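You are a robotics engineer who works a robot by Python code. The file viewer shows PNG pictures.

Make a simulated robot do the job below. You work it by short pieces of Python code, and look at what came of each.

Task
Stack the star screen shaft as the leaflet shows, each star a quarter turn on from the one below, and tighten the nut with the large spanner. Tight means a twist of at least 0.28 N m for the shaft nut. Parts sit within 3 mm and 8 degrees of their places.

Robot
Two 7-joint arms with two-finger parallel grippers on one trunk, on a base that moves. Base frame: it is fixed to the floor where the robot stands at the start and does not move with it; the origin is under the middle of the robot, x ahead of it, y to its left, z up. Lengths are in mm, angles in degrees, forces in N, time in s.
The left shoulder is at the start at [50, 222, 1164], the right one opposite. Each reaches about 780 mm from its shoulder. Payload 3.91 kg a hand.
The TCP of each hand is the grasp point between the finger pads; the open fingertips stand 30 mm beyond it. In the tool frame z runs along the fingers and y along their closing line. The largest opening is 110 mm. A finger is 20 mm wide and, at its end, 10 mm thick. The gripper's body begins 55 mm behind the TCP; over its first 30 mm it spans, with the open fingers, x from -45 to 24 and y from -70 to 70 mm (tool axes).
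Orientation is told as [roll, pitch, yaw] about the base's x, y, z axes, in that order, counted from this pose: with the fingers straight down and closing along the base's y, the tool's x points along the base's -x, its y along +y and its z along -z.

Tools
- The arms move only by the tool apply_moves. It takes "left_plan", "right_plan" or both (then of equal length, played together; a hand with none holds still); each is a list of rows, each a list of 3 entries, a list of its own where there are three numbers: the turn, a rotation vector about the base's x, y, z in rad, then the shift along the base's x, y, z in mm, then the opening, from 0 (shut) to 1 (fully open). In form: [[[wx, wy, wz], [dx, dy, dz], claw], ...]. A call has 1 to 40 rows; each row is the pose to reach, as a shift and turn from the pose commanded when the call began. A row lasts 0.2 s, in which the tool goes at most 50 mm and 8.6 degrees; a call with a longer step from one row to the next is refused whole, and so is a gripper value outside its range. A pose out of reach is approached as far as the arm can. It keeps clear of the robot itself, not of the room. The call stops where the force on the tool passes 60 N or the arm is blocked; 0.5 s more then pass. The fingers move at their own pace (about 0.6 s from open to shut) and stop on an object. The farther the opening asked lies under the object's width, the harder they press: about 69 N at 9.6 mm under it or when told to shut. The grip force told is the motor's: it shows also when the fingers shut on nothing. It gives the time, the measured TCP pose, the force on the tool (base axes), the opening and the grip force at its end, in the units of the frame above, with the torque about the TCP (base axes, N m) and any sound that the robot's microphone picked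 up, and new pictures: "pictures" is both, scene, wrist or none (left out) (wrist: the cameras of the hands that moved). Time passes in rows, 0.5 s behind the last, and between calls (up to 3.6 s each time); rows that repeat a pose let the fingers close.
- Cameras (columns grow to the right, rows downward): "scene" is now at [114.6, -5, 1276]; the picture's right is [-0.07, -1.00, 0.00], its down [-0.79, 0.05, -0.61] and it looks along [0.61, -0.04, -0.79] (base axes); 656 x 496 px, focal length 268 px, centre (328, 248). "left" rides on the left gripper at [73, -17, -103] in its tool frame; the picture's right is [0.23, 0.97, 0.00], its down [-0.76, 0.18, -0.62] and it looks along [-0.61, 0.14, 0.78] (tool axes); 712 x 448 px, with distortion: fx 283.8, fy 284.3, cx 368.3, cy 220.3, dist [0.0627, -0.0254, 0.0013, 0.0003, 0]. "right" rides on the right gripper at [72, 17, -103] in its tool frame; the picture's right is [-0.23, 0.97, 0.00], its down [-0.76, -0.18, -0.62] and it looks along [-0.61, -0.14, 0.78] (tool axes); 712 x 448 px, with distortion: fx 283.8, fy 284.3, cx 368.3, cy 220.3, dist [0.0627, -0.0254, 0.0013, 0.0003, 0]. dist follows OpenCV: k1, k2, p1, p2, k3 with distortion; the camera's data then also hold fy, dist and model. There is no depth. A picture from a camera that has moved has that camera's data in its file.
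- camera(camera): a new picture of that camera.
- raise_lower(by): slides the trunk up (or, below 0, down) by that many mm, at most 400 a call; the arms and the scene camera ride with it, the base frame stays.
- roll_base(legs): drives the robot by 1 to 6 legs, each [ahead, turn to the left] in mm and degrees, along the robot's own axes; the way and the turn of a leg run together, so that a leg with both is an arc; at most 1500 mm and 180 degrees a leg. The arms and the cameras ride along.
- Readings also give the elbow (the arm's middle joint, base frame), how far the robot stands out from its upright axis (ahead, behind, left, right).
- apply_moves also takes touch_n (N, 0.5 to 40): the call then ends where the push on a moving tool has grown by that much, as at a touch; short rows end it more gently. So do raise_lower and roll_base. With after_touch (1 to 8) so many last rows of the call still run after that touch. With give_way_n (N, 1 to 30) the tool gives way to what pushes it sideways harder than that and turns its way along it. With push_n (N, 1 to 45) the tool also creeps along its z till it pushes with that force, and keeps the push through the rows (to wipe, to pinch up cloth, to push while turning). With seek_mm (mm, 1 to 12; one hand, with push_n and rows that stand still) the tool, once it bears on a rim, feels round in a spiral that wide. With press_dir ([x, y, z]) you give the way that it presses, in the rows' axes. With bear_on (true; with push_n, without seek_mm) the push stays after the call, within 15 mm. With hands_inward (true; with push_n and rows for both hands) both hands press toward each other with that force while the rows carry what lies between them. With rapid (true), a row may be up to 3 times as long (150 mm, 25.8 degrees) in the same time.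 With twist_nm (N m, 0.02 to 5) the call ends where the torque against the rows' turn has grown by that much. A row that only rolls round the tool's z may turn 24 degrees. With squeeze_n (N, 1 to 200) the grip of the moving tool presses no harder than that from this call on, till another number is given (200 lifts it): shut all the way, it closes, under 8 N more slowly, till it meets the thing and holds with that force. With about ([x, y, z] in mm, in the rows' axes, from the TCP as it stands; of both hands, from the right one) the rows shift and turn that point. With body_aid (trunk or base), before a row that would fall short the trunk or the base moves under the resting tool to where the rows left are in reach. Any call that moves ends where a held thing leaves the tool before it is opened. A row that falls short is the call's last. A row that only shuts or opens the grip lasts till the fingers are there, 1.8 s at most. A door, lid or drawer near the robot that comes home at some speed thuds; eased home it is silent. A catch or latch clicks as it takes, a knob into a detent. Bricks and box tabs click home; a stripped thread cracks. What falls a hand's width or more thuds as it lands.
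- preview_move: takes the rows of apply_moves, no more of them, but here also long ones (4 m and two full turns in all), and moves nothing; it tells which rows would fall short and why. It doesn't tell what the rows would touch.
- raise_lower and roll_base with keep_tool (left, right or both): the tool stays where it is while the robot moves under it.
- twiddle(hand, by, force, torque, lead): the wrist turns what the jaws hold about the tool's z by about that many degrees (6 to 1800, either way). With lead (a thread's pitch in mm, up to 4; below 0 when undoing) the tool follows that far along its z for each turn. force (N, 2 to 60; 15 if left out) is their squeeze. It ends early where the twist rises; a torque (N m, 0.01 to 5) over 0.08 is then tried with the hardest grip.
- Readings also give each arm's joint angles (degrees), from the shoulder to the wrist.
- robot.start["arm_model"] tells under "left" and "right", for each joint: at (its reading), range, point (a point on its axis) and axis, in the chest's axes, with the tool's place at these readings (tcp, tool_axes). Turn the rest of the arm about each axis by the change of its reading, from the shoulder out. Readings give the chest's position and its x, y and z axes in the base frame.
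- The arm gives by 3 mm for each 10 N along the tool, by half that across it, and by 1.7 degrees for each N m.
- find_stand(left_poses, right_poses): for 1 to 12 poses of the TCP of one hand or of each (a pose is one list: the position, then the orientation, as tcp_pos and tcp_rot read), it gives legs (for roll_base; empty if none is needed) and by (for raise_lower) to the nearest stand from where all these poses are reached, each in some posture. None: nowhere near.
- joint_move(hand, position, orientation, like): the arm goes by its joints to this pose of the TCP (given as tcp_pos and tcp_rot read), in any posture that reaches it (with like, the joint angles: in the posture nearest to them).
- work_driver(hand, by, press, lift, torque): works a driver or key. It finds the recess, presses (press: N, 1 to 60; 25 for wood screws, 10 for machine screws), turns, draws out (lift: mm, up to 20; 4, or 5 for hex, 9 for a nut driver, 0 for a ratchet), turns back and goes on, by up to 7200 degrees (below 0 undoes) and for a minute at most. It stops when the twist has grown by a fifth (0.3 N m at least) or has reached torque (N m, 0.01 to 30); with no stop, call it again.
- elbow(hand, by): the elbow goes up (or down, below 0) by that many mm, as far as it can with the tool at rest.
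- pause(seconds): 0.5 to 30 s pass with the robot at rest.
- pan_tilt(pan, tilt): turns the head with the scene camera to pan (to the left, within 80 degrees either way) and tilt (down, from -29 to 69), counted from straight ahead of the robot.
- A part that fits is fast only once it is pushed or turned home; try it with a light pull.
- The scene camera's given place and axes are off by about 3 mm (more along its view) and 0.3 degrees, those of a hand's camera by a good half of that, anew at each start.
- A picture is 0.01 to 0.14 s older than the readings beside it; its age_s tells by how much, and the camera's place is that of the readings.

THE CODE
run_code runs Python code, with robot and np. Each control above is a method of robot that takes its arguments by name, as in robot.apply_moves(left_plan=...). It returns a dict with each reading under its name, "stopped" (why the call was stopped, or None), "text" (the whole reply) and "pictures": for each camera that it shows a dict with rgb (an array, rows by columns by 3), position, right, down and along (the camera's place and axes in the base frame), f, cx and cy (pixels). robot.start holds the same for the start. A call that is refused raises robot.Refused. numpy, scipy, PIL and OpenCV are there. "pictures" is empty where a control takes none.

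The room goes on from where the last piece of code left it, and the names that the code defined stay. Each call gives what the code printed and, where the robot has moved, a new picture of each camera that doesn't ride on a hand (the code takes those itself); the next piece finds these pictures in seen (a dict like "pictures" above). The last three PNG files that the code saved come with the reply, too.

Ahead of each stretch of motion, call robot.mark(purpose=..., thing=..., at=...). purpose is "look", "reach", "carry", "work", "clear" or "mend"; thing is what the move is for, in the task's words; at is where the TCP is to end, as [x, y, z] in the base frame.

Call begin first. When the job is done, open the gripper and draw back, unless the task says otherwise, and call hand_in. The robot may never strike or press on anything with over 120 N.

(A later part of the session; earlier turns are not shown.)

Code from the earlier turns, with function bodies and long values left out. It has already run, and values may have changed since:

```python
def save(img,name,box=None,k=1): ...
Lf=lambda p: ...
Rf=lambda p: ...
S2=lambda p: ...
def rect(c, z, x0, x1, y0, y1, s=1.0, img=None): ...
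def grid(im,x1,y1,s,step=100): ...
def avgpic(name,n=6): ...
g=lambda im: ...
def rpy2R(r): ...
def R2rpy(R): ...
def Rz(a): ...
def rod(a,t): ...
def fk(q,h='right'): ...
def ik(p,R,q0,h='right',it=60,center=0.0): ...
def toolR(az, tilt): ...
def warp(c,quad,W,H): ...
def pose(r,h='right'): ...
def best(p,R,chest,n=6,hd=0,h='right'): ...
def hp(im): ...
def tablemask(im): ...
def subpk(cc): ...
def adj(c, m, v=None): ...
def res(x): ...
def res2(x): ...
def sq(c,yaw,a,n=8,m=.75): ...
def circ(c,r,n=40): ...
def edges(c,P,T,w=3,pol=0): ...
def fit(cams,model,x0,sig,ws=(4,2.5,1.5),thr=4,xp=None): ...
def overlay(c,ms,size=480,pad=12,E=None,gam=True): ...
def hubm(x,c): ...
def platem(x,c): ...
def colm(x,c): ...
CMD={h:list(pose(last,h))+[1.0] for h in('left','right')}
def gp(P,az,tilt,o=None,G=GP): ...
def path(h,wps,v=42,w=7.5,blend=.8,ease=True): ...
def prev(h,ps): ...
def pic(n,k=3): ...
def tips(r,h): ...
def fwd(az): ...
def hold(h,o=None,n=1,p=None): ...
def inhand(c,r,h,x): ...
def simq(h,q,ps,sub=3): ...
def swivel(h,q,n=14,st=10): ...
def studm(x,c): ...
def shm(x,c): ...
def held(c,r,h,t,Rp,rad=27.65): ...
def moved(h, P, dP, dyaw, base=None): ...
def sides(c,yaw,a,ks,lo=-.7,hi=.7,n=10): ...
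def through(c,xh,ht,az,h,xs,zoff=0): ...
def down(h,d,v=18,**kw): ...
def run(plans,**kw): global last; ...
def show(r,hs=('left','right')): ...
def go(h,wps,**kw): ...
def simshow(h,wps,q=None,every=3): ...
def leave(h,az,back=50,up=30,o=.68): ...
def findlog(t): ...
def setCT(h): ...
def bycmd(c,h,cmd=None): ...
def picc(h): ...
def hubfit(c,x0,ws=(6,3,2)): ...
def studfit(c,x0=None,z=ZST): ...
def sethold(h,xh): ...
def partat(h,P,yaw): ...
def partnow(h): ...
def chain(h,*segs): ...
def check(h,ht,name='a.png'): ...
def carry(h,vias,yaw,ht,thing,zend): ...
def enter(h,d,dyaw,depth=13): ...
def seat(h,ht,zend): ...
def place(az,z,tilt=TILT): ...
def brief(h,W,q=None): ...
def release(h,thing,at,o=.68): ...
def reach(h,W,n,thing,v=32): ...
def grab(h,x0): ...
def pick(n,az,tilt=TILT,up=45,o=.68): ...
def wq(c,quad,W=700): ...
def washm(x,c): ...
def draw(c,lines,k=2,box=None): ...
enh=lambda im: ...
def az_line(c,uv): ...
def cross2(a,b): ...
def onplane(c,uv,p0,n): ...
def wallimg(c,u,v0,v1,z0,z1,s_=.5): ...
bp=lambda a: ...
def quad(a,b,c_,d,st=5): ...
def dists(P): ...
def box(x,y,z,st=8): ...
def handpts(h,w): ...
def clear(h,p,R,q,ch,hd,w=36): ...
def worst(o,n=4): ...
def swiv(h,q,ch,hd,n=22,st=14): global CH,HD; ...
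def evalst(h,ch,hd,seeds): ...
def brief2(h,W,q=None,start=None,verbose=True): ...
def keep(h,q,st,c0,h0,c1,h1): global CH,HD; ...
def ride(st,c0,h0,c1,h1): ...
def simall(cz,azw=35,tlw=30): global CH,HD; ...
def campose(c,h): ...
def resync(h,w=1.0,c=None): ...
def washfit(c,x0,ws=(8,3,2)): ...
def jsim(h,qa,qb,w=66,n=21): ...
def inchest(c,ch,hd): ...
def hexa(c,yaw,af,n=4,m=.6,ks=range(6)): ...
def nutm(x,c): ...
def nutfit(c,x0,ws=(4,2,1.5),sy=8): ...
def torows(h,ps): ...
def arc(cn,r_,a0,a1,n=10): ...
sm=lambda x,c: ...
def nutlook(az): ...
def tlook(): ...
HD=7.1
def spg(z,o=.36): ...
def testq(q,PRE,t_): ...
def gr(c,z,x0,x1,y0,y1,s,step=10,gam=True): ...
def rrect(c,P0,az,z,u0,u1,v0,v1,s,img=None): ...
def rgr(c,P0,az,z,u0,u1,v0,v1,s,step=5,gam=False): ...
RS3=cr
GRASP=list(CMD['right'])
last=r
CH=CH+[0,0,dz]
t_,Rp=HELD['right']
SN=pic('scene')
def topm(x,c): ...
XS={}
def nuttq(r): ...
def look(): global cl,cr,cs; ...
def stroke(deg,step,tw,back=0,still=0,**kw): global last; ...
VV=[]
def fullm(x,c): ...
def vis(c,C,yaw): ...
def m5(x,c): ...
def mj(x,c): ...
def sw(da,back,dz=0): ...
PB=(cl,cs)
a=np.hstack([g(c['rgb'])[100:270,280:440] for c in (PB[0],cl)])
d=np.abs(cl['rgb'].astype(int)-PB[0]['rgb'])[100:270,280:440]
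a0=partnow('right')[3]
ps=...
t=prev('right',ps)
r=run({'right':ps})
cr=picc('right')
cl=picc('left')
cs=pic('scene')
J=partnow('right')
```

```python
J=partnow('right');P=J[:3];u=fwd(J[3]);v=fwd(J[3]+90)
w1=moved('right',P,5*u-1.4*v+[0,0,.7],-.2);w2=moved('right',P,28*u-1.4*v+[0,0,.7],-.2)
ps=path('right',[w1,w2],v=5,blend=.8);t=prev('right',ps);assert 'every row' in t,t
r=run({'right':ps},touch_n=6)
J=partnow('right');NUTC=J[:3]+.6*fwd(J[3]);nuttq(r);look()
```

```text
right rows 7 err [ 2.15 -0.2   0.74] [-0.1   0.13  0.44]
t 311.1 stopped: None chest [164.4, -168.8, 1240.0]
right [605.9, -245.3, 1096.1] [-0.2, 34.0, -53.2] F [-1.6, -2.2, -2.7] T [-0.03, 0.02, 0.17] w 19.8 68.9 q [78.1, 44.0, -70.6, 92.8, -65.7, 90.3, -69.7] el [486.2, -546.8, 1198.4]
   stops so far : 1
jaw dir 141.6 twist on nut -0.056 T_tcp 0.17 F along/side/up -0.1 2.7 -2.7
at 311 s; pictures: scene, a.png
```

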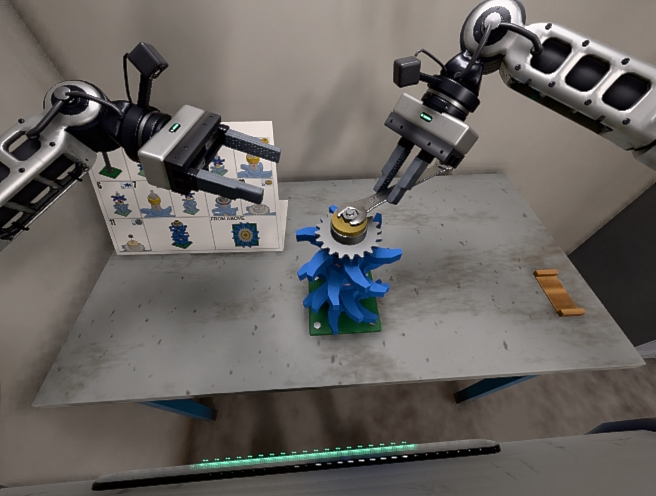

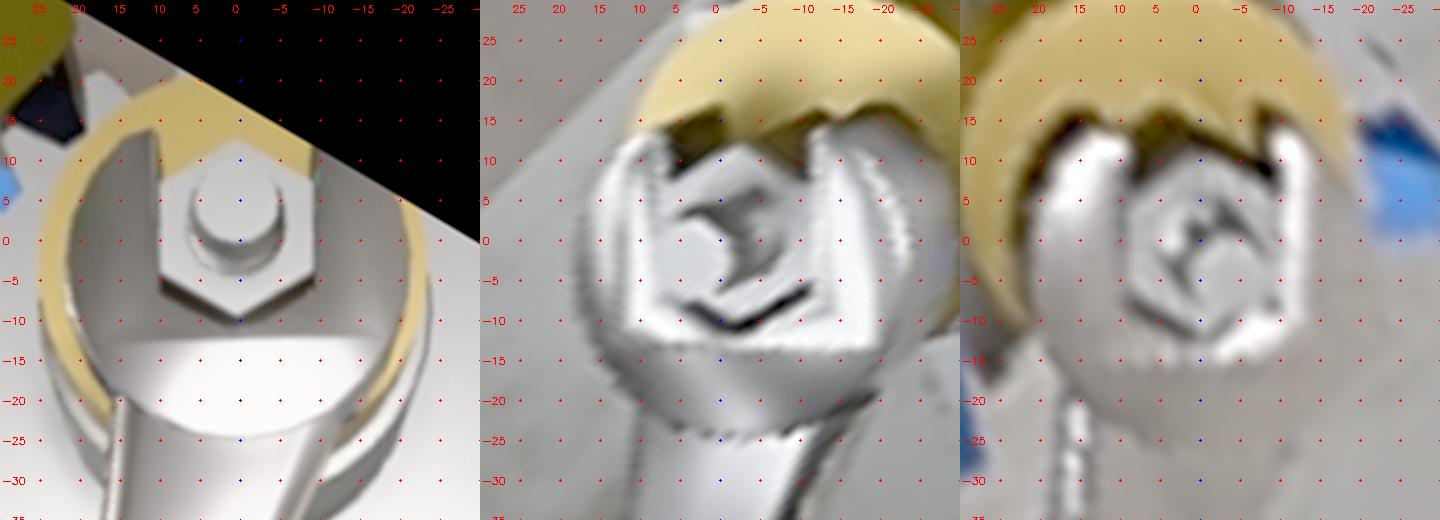

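```python
r=stroke(14,.9,.65,back=0,still=4);look()
```

```text
turned 13.655762222374698
err [ 1.6  -1.2  -0.46]
t 317.7 stopped: None chest [164.3, -168.8, 1240.0]
right [587.5, -257.3, 1094.9] [-0.2, 34.0, -67.3] F [-0.7, -1.3, -1.2] T [-0.2, 0.24, 0.5] w 19.8 69.0 q [76.2, 52.6, -69.6, 104.7, -67.9, 81.3, -54.7] el [463.7, -581.4, 1196.9]
   left_mean force : [-0.02, 0.3, -0.05]
   right_mean force : [-0.34, -1.02, -1.06]
   stops so far : 1
jaw dir 127.6 twist on nut 0.437 T_tcp 0.5 F along/side/up -0.6 0.9 -1.06
at 318 s; pictures: scene, a.png
```

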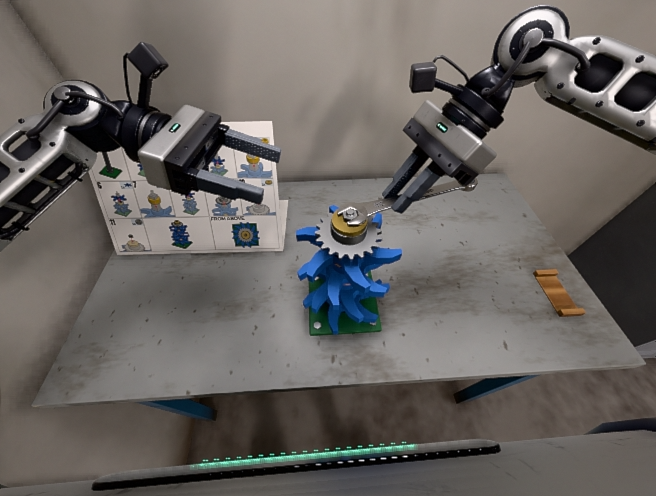

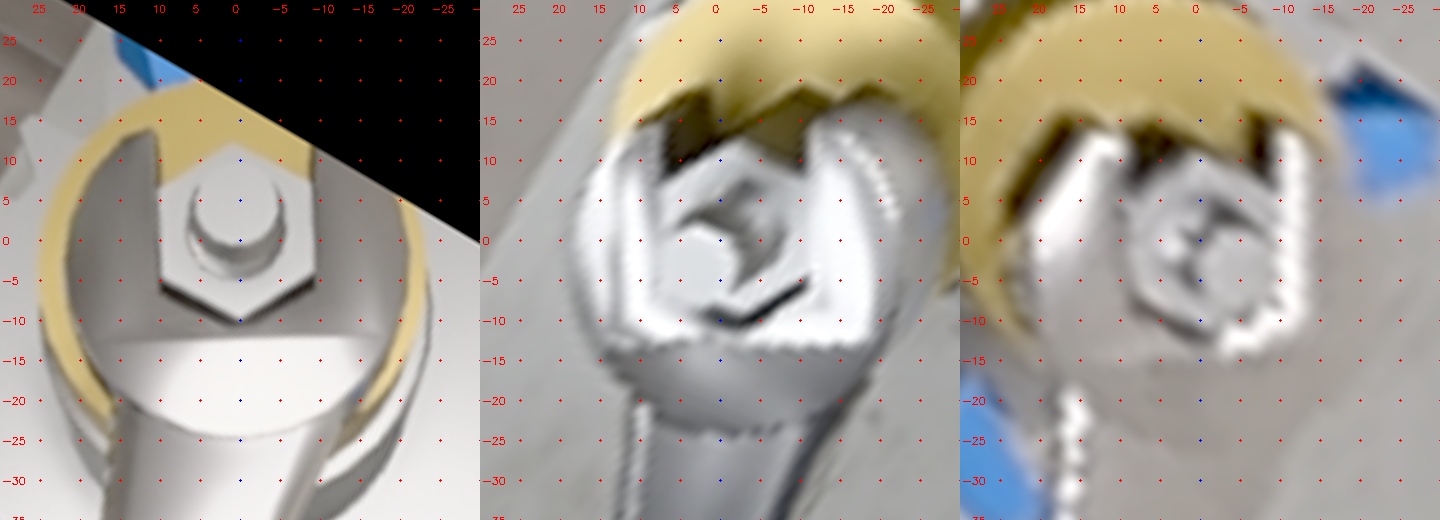

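```python
r=stroke(22,1.2,.2,back=0,still=4);look()
```

```text
turned 21.86758811675009
err [1.9  0.05 1.14]
t 324.1 stopped: None chest [164.5, -169.2, 1240.1]
right [555.9, -263.8, 1096.5] [0.0, 34.2, -89.4] F [0.0, -5.9, -2.7] T [-0.26, 0.18, 0.52] w 19.8 68.5 q [76.3, 63.7, -71.3, 122.6, -76.6, 67.9, -27.4] el [418.9, -622.0, 1208.7]
   left_mean force : [0.09, -0.18, -0.1]
   right_mean force : [0.01, -5.49, -2.14]
   stops so far : 1
jaw dir 105.6 twist on nut 0.499 T_tcp 0.52 F along/side/up -5.3 1.5 -2.14
at 324 s; pictures: scene, a.png
```

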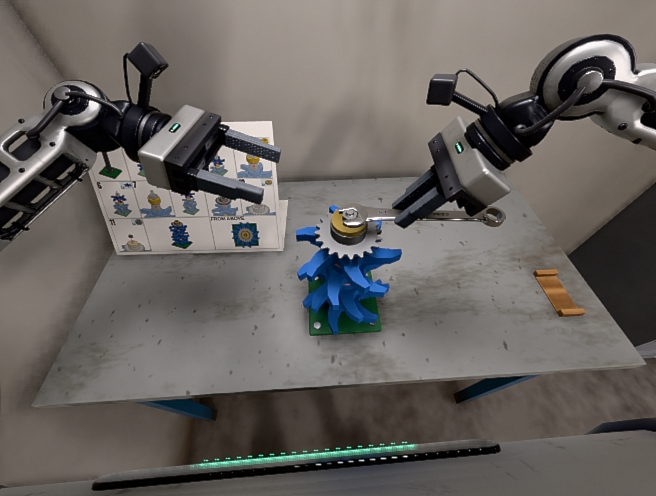

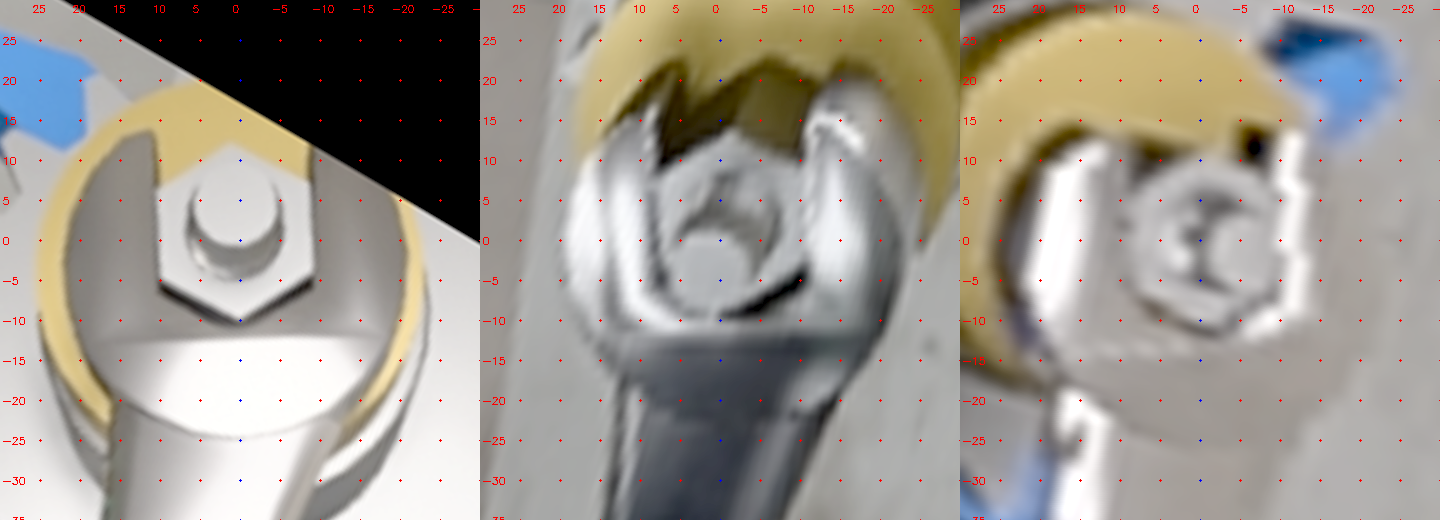

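```python
r=stroke(20,1.3,.2,back=1.2,still=3);look()
```

```text
turned 3.5818631624278296
err [ 2.22 -1.36  3.74]
t 325.5 stopped: stopped in row 5 (right hand): the torque grew by the amount asked; the commanded pose is now the measured one chest [164.5, -168.6, 1240.1]
right [550.9, -265.5, 1099.1] [1.1, 33.9, -92.5] F [-0.9, -0.5, -1.6] T [-0.08, 0.06, 0.38] w 19.8 69.1 q [76.4, 65.2, -71.2, 126.0, -79.7, 66.4, -21.6] el [412.3, -627.1, 1211.6]
   stops so far : 1
jaw dir 102.0 twist on nut 0.303 T_tcp 0.38 F along/side/up -0.3 1.0 -1.6
at 325 s; pictures: scene, a.png
```

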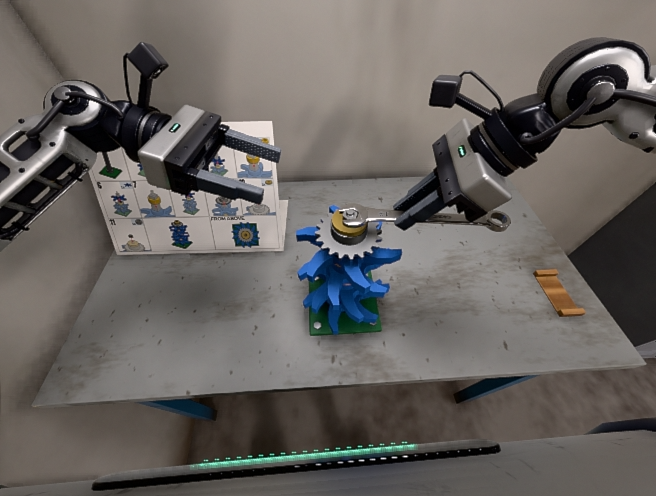

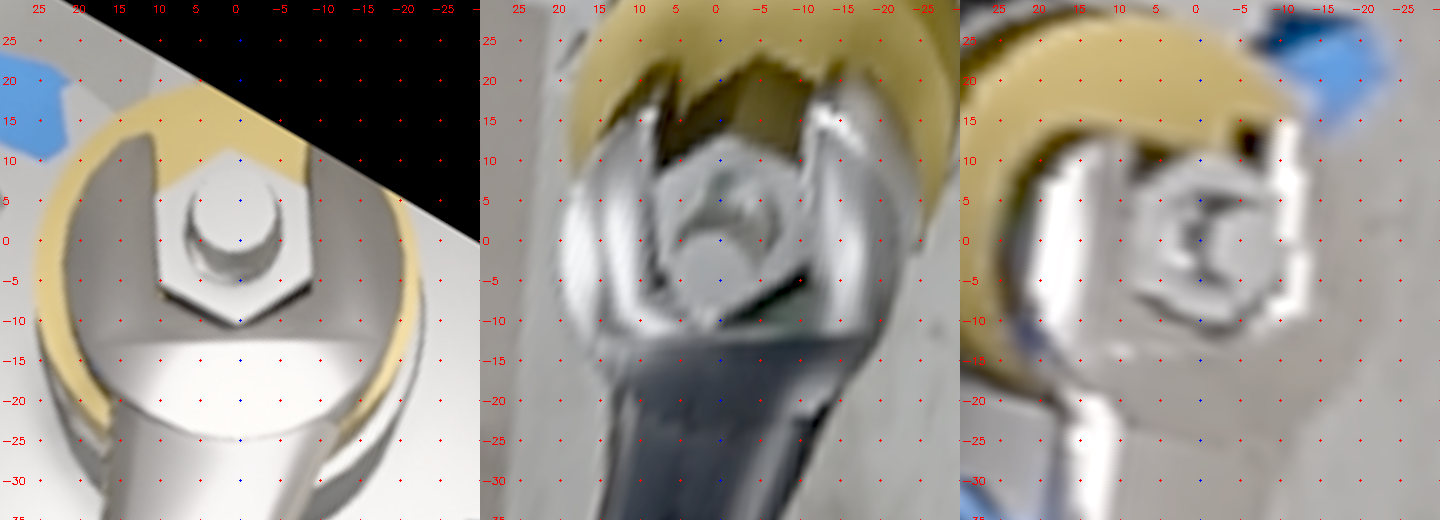

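```python
def nutyaw(c):
    J=partnow('right')
    x,inf=fit([c],lambda x,c:[hexa(x[:3],x[3],19,n=6,ks=(0,2,3,5))],[*(J[:2]+.8*fwd(J[3])[:2]),1077,J[3]+32],[2,2,.5,5],ws=(2,1.5,1.2),thr=2)
    return x[3]-30
P0=(cr,cl,cs);y0=nutyaw(cr);print('nut',y0)
r=stroke(1.6,.23,.4,back=0,still=3);look();print('nut',nutyaw(cr))
save(np.hstack([rgr(c,[551,-178.5],102,1076,-20,20,-20,20,12,gam=True) for c in (P0[1],cl)]),'b.png')
```

```text
nut 104.46892728181575
turned 0.10166609759197685
err [ 2.17 -1.36  3.44]
t 326.5 stopped: stopped in row 4 (right hand): the torque grew by the amount asked; the commanded pose is now the measured one chest [164.1, -168.3, 1239.8]
right [550.7, -265.5, 1098.8] [1.1, 34.1, -92.6] F [4.0, -0.5, -3.2] T [-0.03, 0.29, 0.63] w 19.8 68.2 q [76.3, 65.4, -71.2, 126.3, -79.8, 66.1, -21.5] el [412.6, -623.9, 1210.2]
   stops so far : 1
jaw dir 101.9 twist on nut 0.976 T_tcp 0.63 F along/side/up -1.3 -3.8 -3.2
nut 104.61395224093147
at 327 s; pictures: scene, a.png, b.png
```

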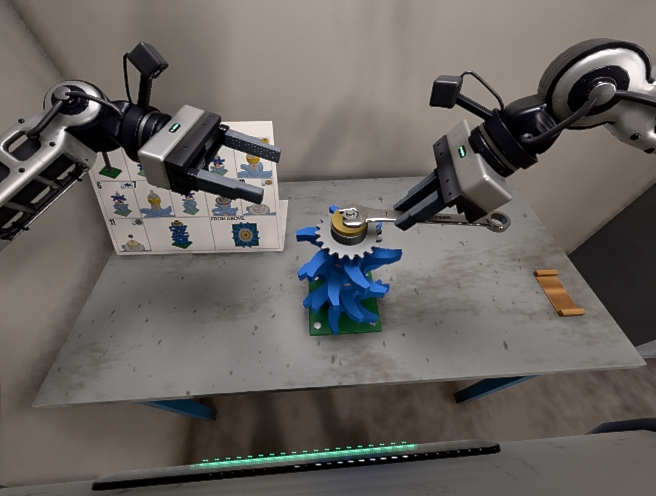

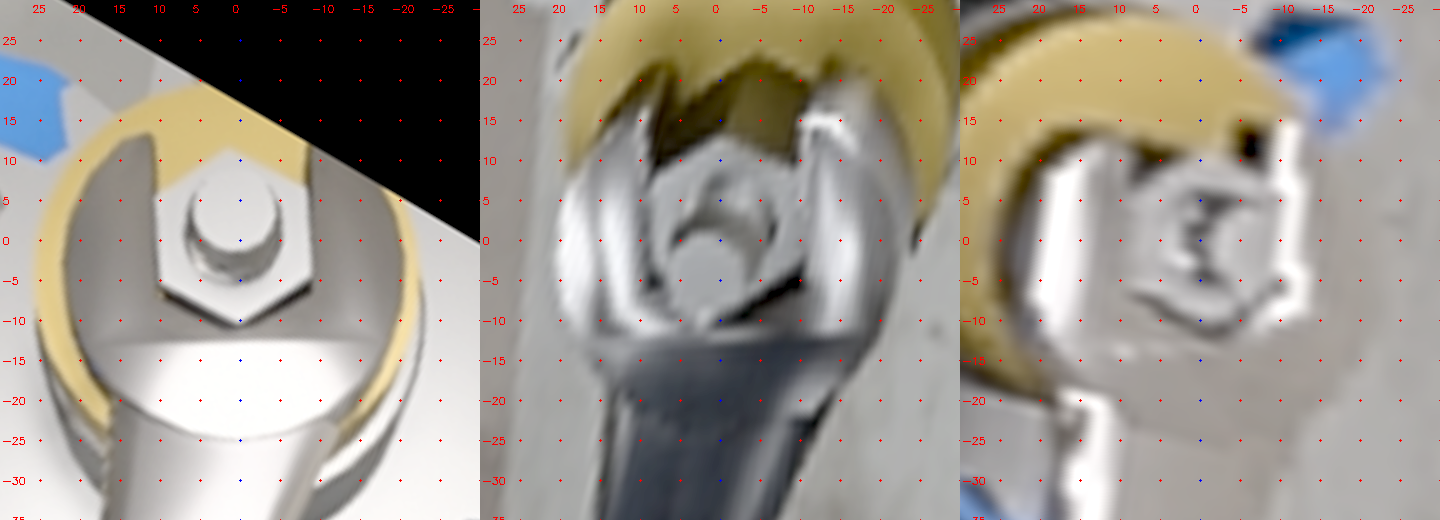

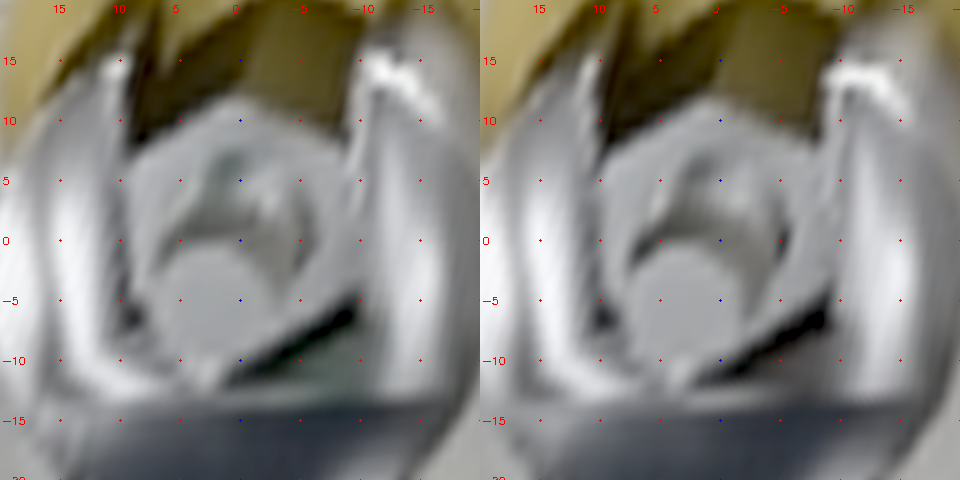

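```python
resync('right',1.0)
J=partnow('right');NUTC=J[:3]+.4*fwd(J[3]);a0=J[3];print(J);B=list(CMD['right'])
off=[sw(1.3,.3),sw(1.9,3),sw(1.9,10),sw(1.9,20),sw(1.9,34,1)]
above=[GRASP[0]+[0,0,22],GRASP[1],0]
sv=CMD['right'];CMD['right']=off[-1]
ps=off+path('right',[partat('right',NUTC-75*fwd(a0+4)+[0,0,4],a0-3),partat('right',[655,-440,1045],64),[GRASP[0]+[0,0,60],GRASP[1],0],above],v=42,w=7.5,blend=1.2)
CMD['right']=sv
o=simq('right',last['right_joint angles'],ps)
for (p,R,op),a in zip(ps,o):
    Jp=p+R@t_;M=R@Rp;S=np.array([Jp+M@v for v in ([17,10,-4],[17,-10,-4],[0,22,-4],[0,-22,-4],[-100,27,-4],[-208,56,-6])])
    print(np.round(Jp),np.round(a[0]),round(a[1],1),round(a[2]),worst(clear('right',p,R,a[0],CH,HD,22),1),worst({k:v.min() for k,v in dists(S).items()},1))
t=prev('right',ps);assert 'every row' in t,t
assert max(a[1] for a in o)<1
robot.mark(purpose='carry',thing='large spanner back to its rest',at=GRASP[0].tolist())
r=run({'right':ps})
resync('right',.8)
cr=picc('right');cl=picc('left');cs=pic('scene');J=partnow('right');print(J)
for n,c in (('l',cl),('s',cs)):
    x,inf=fit([c],topm,[*XS[n][:3],14.5,26,9.6],[1,1,1,5,.3,.5],ws=(2,1.5,1.5),thr=2);print(n,x,inf['n'],inf['med'])
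save(np.hstack([rgr(c,[621,-665.8],6.5,z,-55,100,-30,30,6) for c,z in ((RS3,812),(cr,812),(RS3,819),(cr,J[2]+3))]),'a.png')
```

```text
resync right [ 1.83 -1.38  2.86] [ 0.06 -0.91 -0.02]
[ 552.4  -180.07 1076.88  101.86]
[ 552. -180. 1077.] [ 76.  65. -71. 125. -79.  67. -24.] 0.0 19 [('fing-stack', 36)] [('stack', 6)]
[ 553. -183. 1077.] [ 76.  65. -71. 124. -78.  67. -25.] 0.0 20 [('fing-stack', 37)] [('stack', 6)]
[ 555. -190. 1077.] [ 76.  66. -71. 124. -77.  67. -27.] 0.0 20 [('fing-stack', 41)] [('stack', 5)]
[ 557. -199. 1077.] [ 76.  68. -70. 123. -76.  67. -29.] 0.0 21 [('fing-stack', 46)] [('stack', 4)]
[ 561. -213. 1078.] [ 75.  70. -70. 123. -74.  68. -32.] 0.0 21 [('fing-stack', 56)] [('stack', 7)]
[ 567. -233. 1079.] [ 75.  73. -70. 122. -73.  68. -33.] 0.0 22 [('fing-stack', 68)] [('stack', 14)]
[ 582. -269. 1076.] [ 74.  79. -69. 122. -72.  66. -34.] 0.0 22 [('fing-stack', 85)] [('stack', 38)]
[ 599. -306. 1070.] [ 72.  85. -70. 121. -72.  64. -34.] 0.0 23 [('fing-stack', 108)] [('stack', 57)]
[ 616. -343. 1063.] [ 71.  90. -71. 119. -72.  61. -34.] 0.0 25 [('fing-stack', 135)] [('stack', 81)]
[ 632. -382. 1056.] [ 70.  94. -72. 117. -72.  58. -34.] 0.0 27 [('fing-stack', 165)] [('stack', 116)]
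[ 647. -420. 1045.] [ 68.  97. -74. 115. -72.  55. -33.] 0.0 29 [('fing-stack', 196)] [('stack', 154)]
[ 659. -457. 1027.] [ 67.  99. -76. 113. -73.  50. -31.] 0.0 31 [('fing-stack', 225)] [('stack', 192)]
[ 669. -492. 1002.] [ 64. 100. -79. 111. -75.  43. -28.] 0.0 33 [('hand-stack', 251)] [('table', 196)]
[ 677. -527.  974.] [ 62. 100. -83. 108. -77.  37. -25.] 0.0 36 [('hand-table', 226)] [('table', 168)]
[ 684. -562.  947.] [ 59.  99. -86. 104. -80.  30. -20.] 0.0 40 [('hand-table', 199)] [('table', 141)]
[ 690. -598.  919.] [ 57.  97. -89. 100. -82.  25. -14.] 0.0 44 [('hand-table', 171)] [('table', 113)]
[ 694. -629.  889.] [ 55.  94. -92.  95. -84.  19.  -9.] 0.0 49 [('hand-table', 141)] [('table', 83)]
[ 696. -654.  858.] [ 53.  90. -94.  89. -86.  14.  -4.] 0.0 53 [('hand-table', 110)] [('table', 52)]
[ 696. -654.  838.] [ 51.  88. -96.  86. -83.  11.  -6.] 0.0 51 [('hand-table', 90)] [('table', 32)]
right rows 19 err [-0.27  0.15 -0.66] [0.08 0.01 0.06]
t 330.7 stopped: None chest [163.6, -168.3, 1239.7]
right [611.3, -666.7, 858.8] [-0.1, 34.0, -173.6] F [0.0, 0.0, -1.2] T [-0.01, -0.03, 0.01] w 19.8 69.1 q [50.7, 88.1, -95.7, 86.2, -82.3, 11.2, -7.2] el [303.4, -674.9, 1220.9]
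   stops so far : 1
resync right [-0.04  0.05 -0.75] [0.06 0.   0.12]
[ 696.02 -654.03  837.41   21.59]
l [ 549.76 -179.38 1064.75   10.02   26.04    9.38] 66 0.11
s [ 549.18 -177.75 1068.65   13.     25.95   10.24] 68 0.1
at 331 s; pictures: scene, a.png
```

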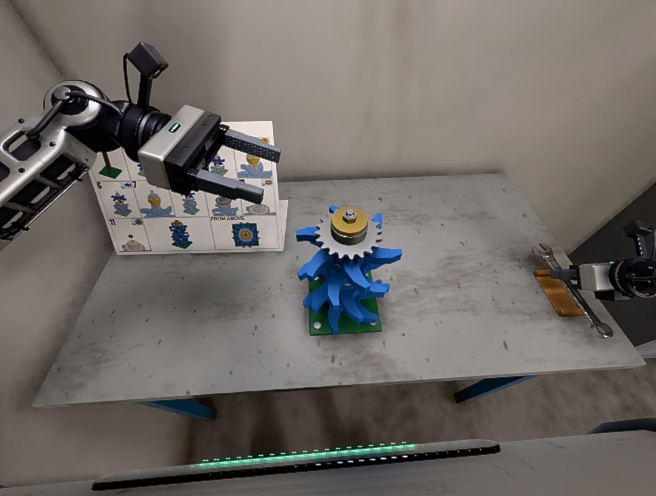

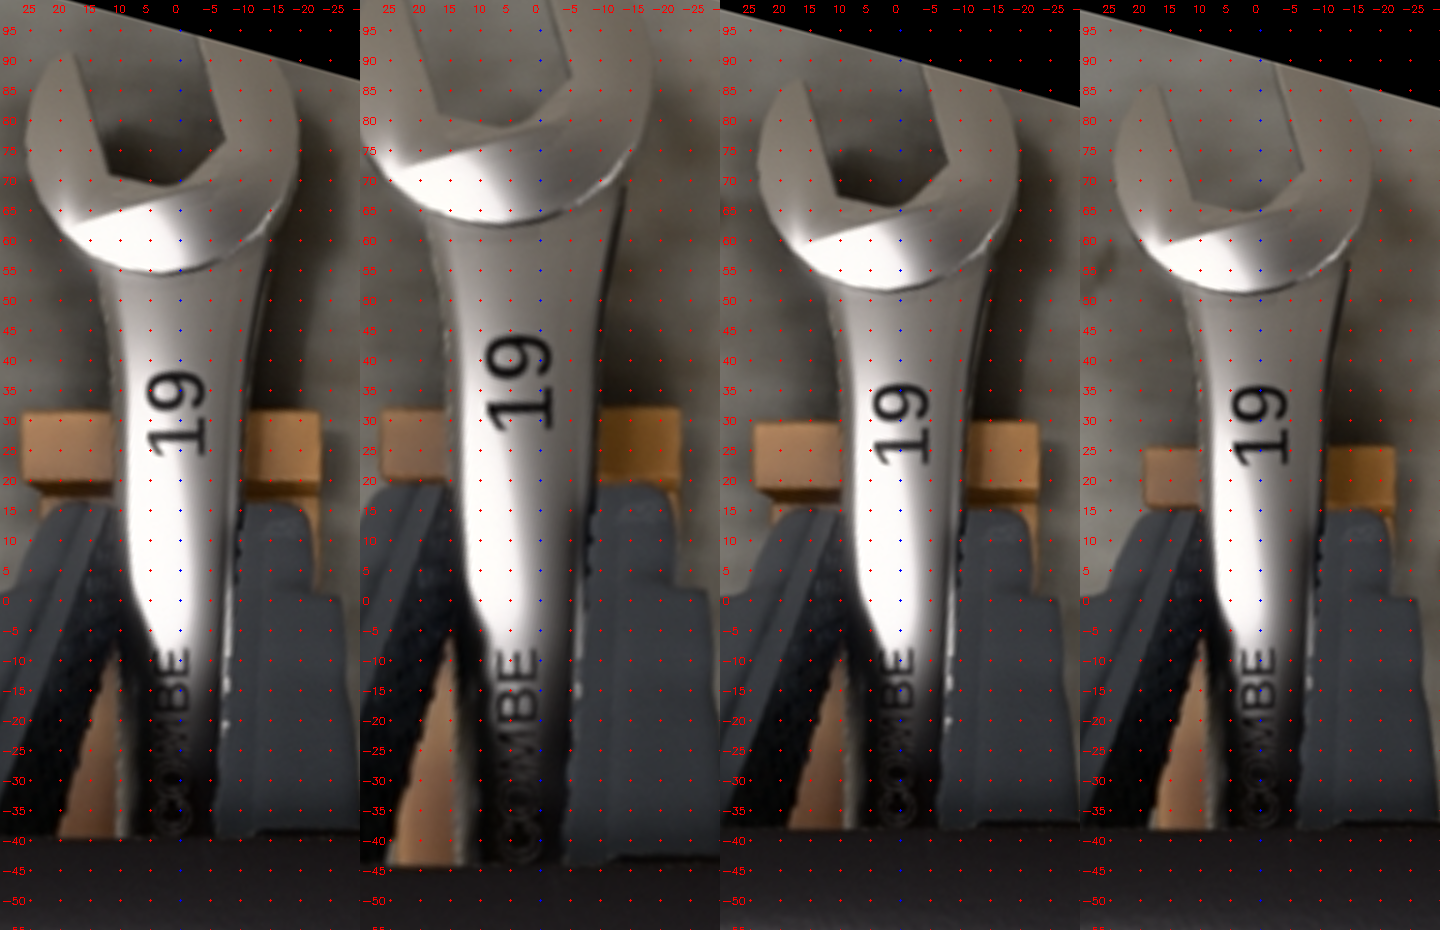

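```python
ps=path('right',[[GRASP[0]+[0,0,-.6],GRASP[1],0]],v=5);t=prev('right',ps);assert 'every row' in t,t
r=run({'right':ps},touch_n=3)
cr=picc('right');J=partnow('right');print(J)
save(np.hstack([rgr(c,[621,-665.8],6.5,z,-55,100,-30,30,6) for c,z in ((RS3,819),(cr,J[2]+3))]),'a.png')
```

```text
right rows 6 err [ 0.33 -0.55  0.54] [0.08 0.01 0.16]
  cmd set on the line, off 1.0 [ 611.57 -666.84  837.41]
t 332.8 stopped: stopped in row 6 (right hand): the force on the tool changed by as much as was asked; the commanded pose now lies on the row's line, as far along as the tool got chest [164.4, -168.6, 1239.9]
right [611.9, -667.4, 837.4] [-0.1, 34.0, -173.5] F [0.1, 0.3, 0.4] T [0.0, -0.07, -0.04] w 19.8 68.9 q [48.3, 85.1, -96.1, 82.8, -76.6, 8.4, -12.5] el [308.3, -670.4, 1208.5]
   stops so far : 1
[ 696.07 -654.22  815.95   21.5 ]
at 333 s; pictures: scene, a.png
```

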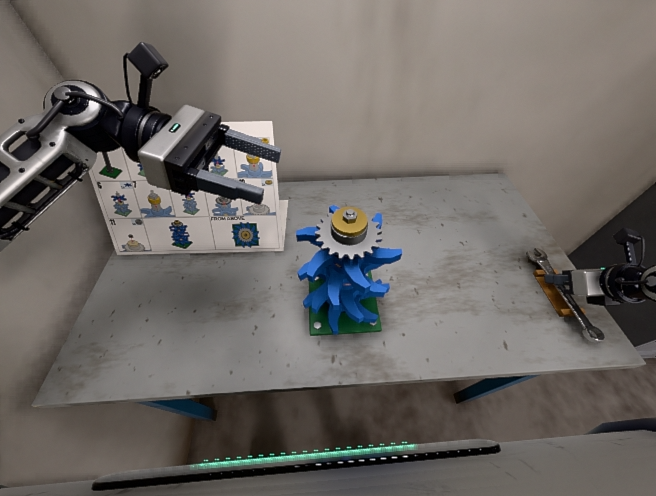

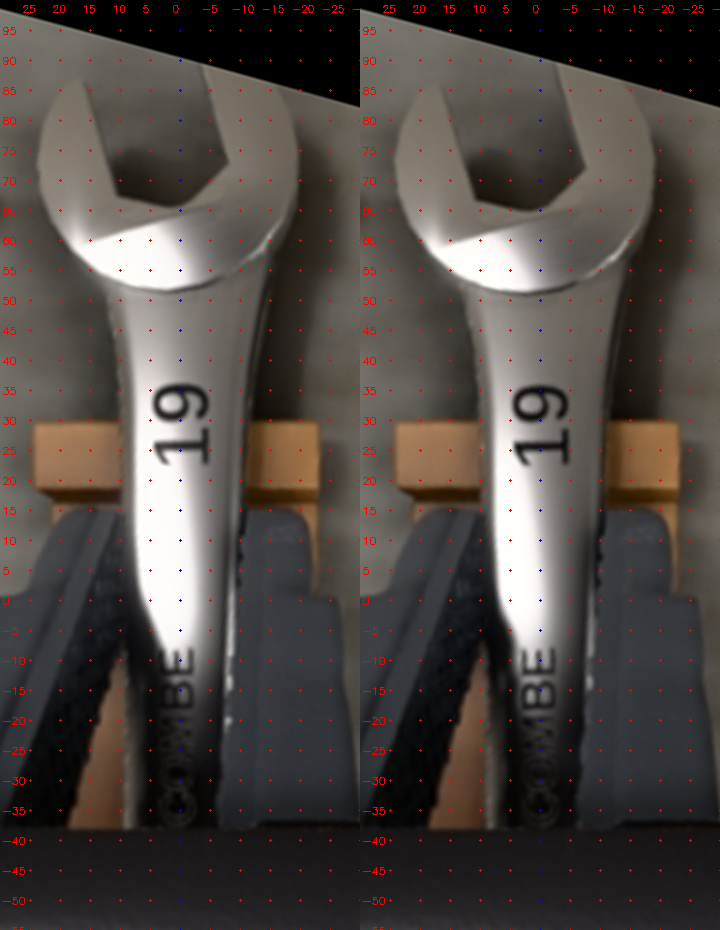

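```python
end=[CMD['right'][0]+[-10,15,150],CMD['right'][1],.68]
robot.mark(purpose='clear',thing='large spanner',at=end[0].tolist())
op=hold('right',.45);sv=CMD['right'];CMD['right']=op[0]
ps=op+path('right',[[sv[0]+[0,0,45],sv[1],.5],end],v=36);CMD['right']=sv
t=prev('right',ps);assert 'every row' in t,t
r=run({'right':ps})
cr=picc('right');cl=picc('left');cs=pic('scene',6)
save(g(cr['rgb']),'r.png');save(g(cl['rgb']),'l.png',(240,60,480,270),4);save(g(cs['rgb']),'s.png',(80,110,430,350),4)
```

```text
right rows 7 err [-1.57  0.24 -0.91] [-0.32 -0.14 -0.03]
t 335.1 stopped: None chest [164.5, -168.6, 1239.9]
right [600.0, -651.6, 986.5] [0.4, 34.1, -173.4] F [-0.9, 0.6, 0.5] T [-0.01, -0.01, -0.04] w 75.4 0.1 q [56.0, 104.1, -82.4, 104.8, -91.1, 29.3, 3.5] el [238.0, -681.6, 1272.2]
   stops so far : 1
at 335 s; pictures: scene, r.png, l.png, s.png
```

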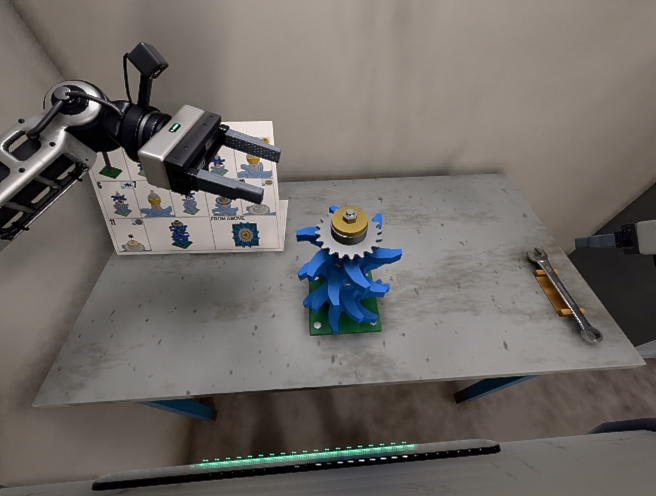

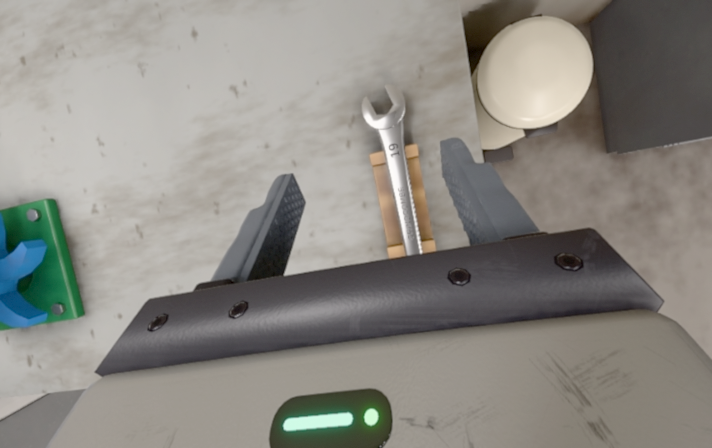

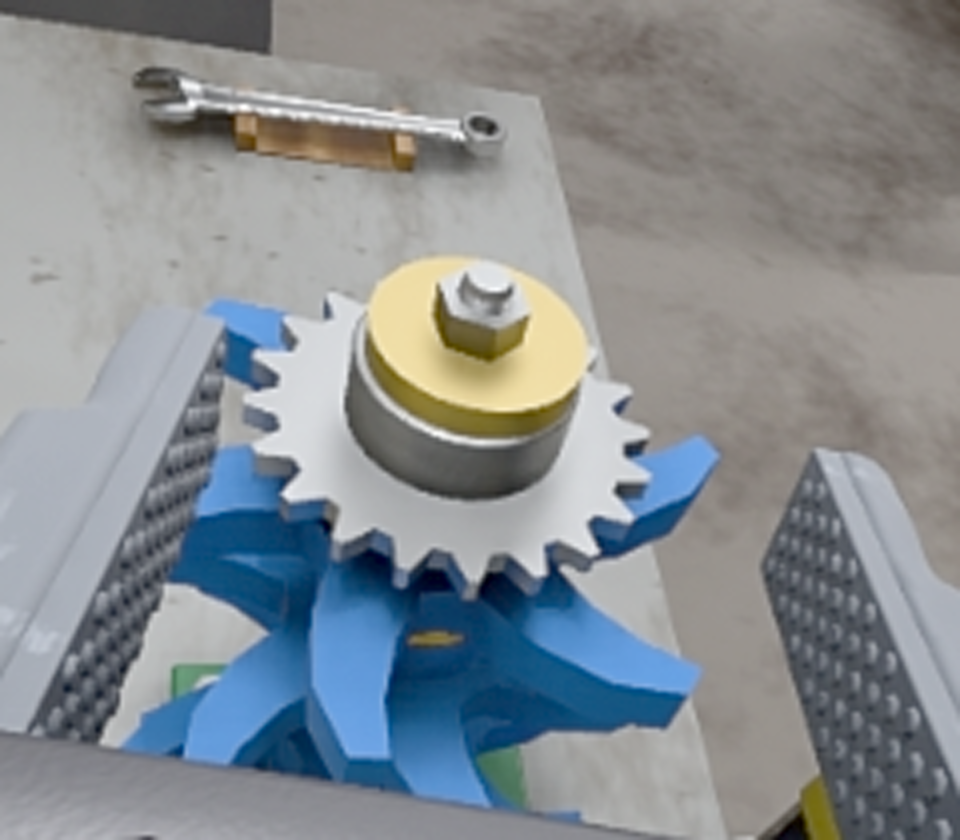

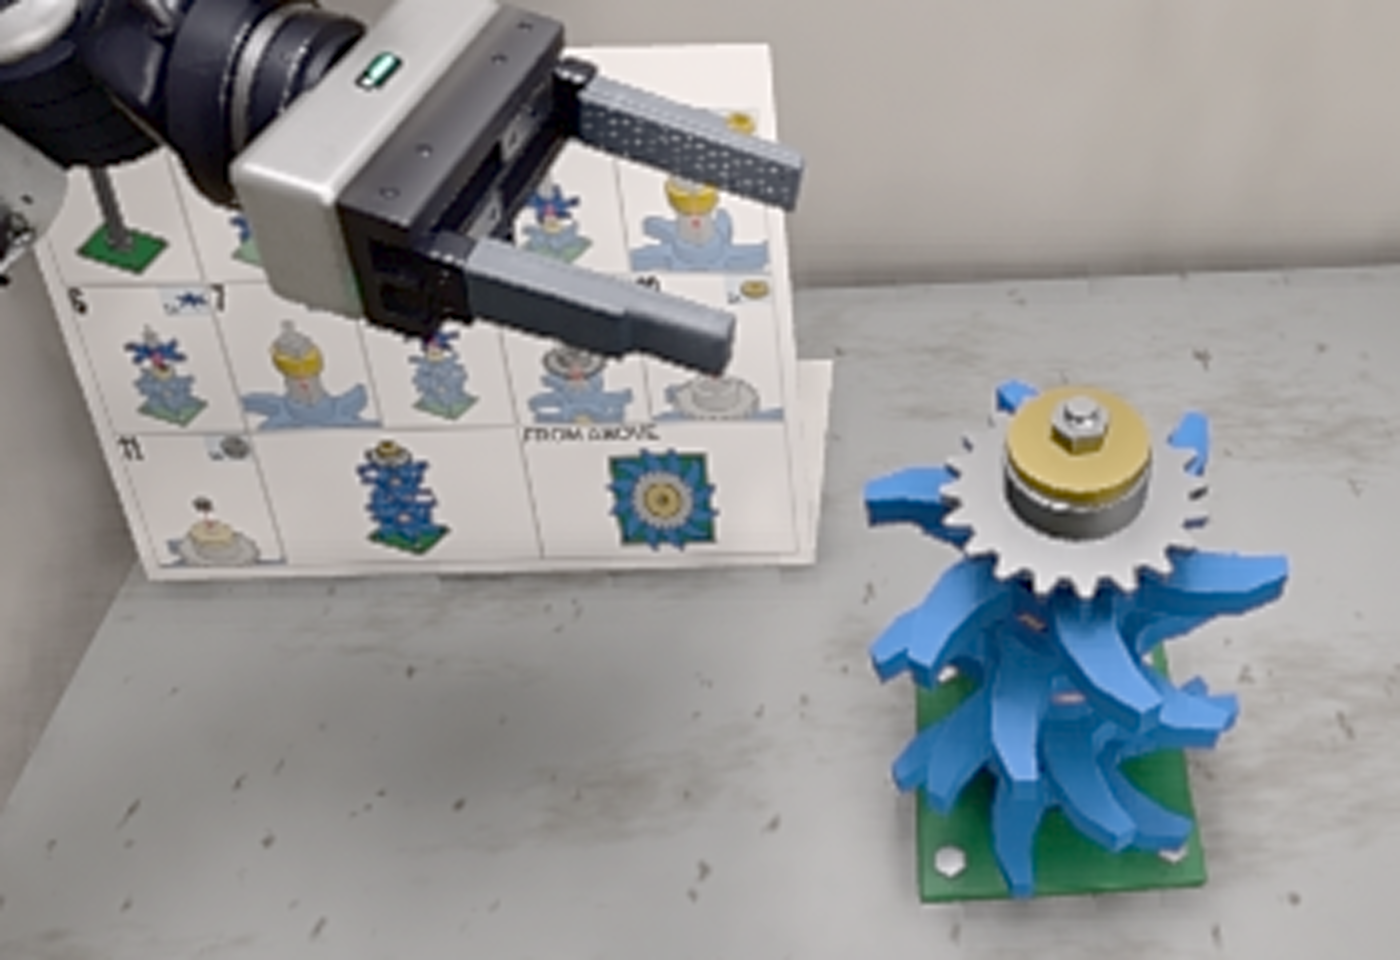

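Request:
hand_in()

```text
Handed in.
```

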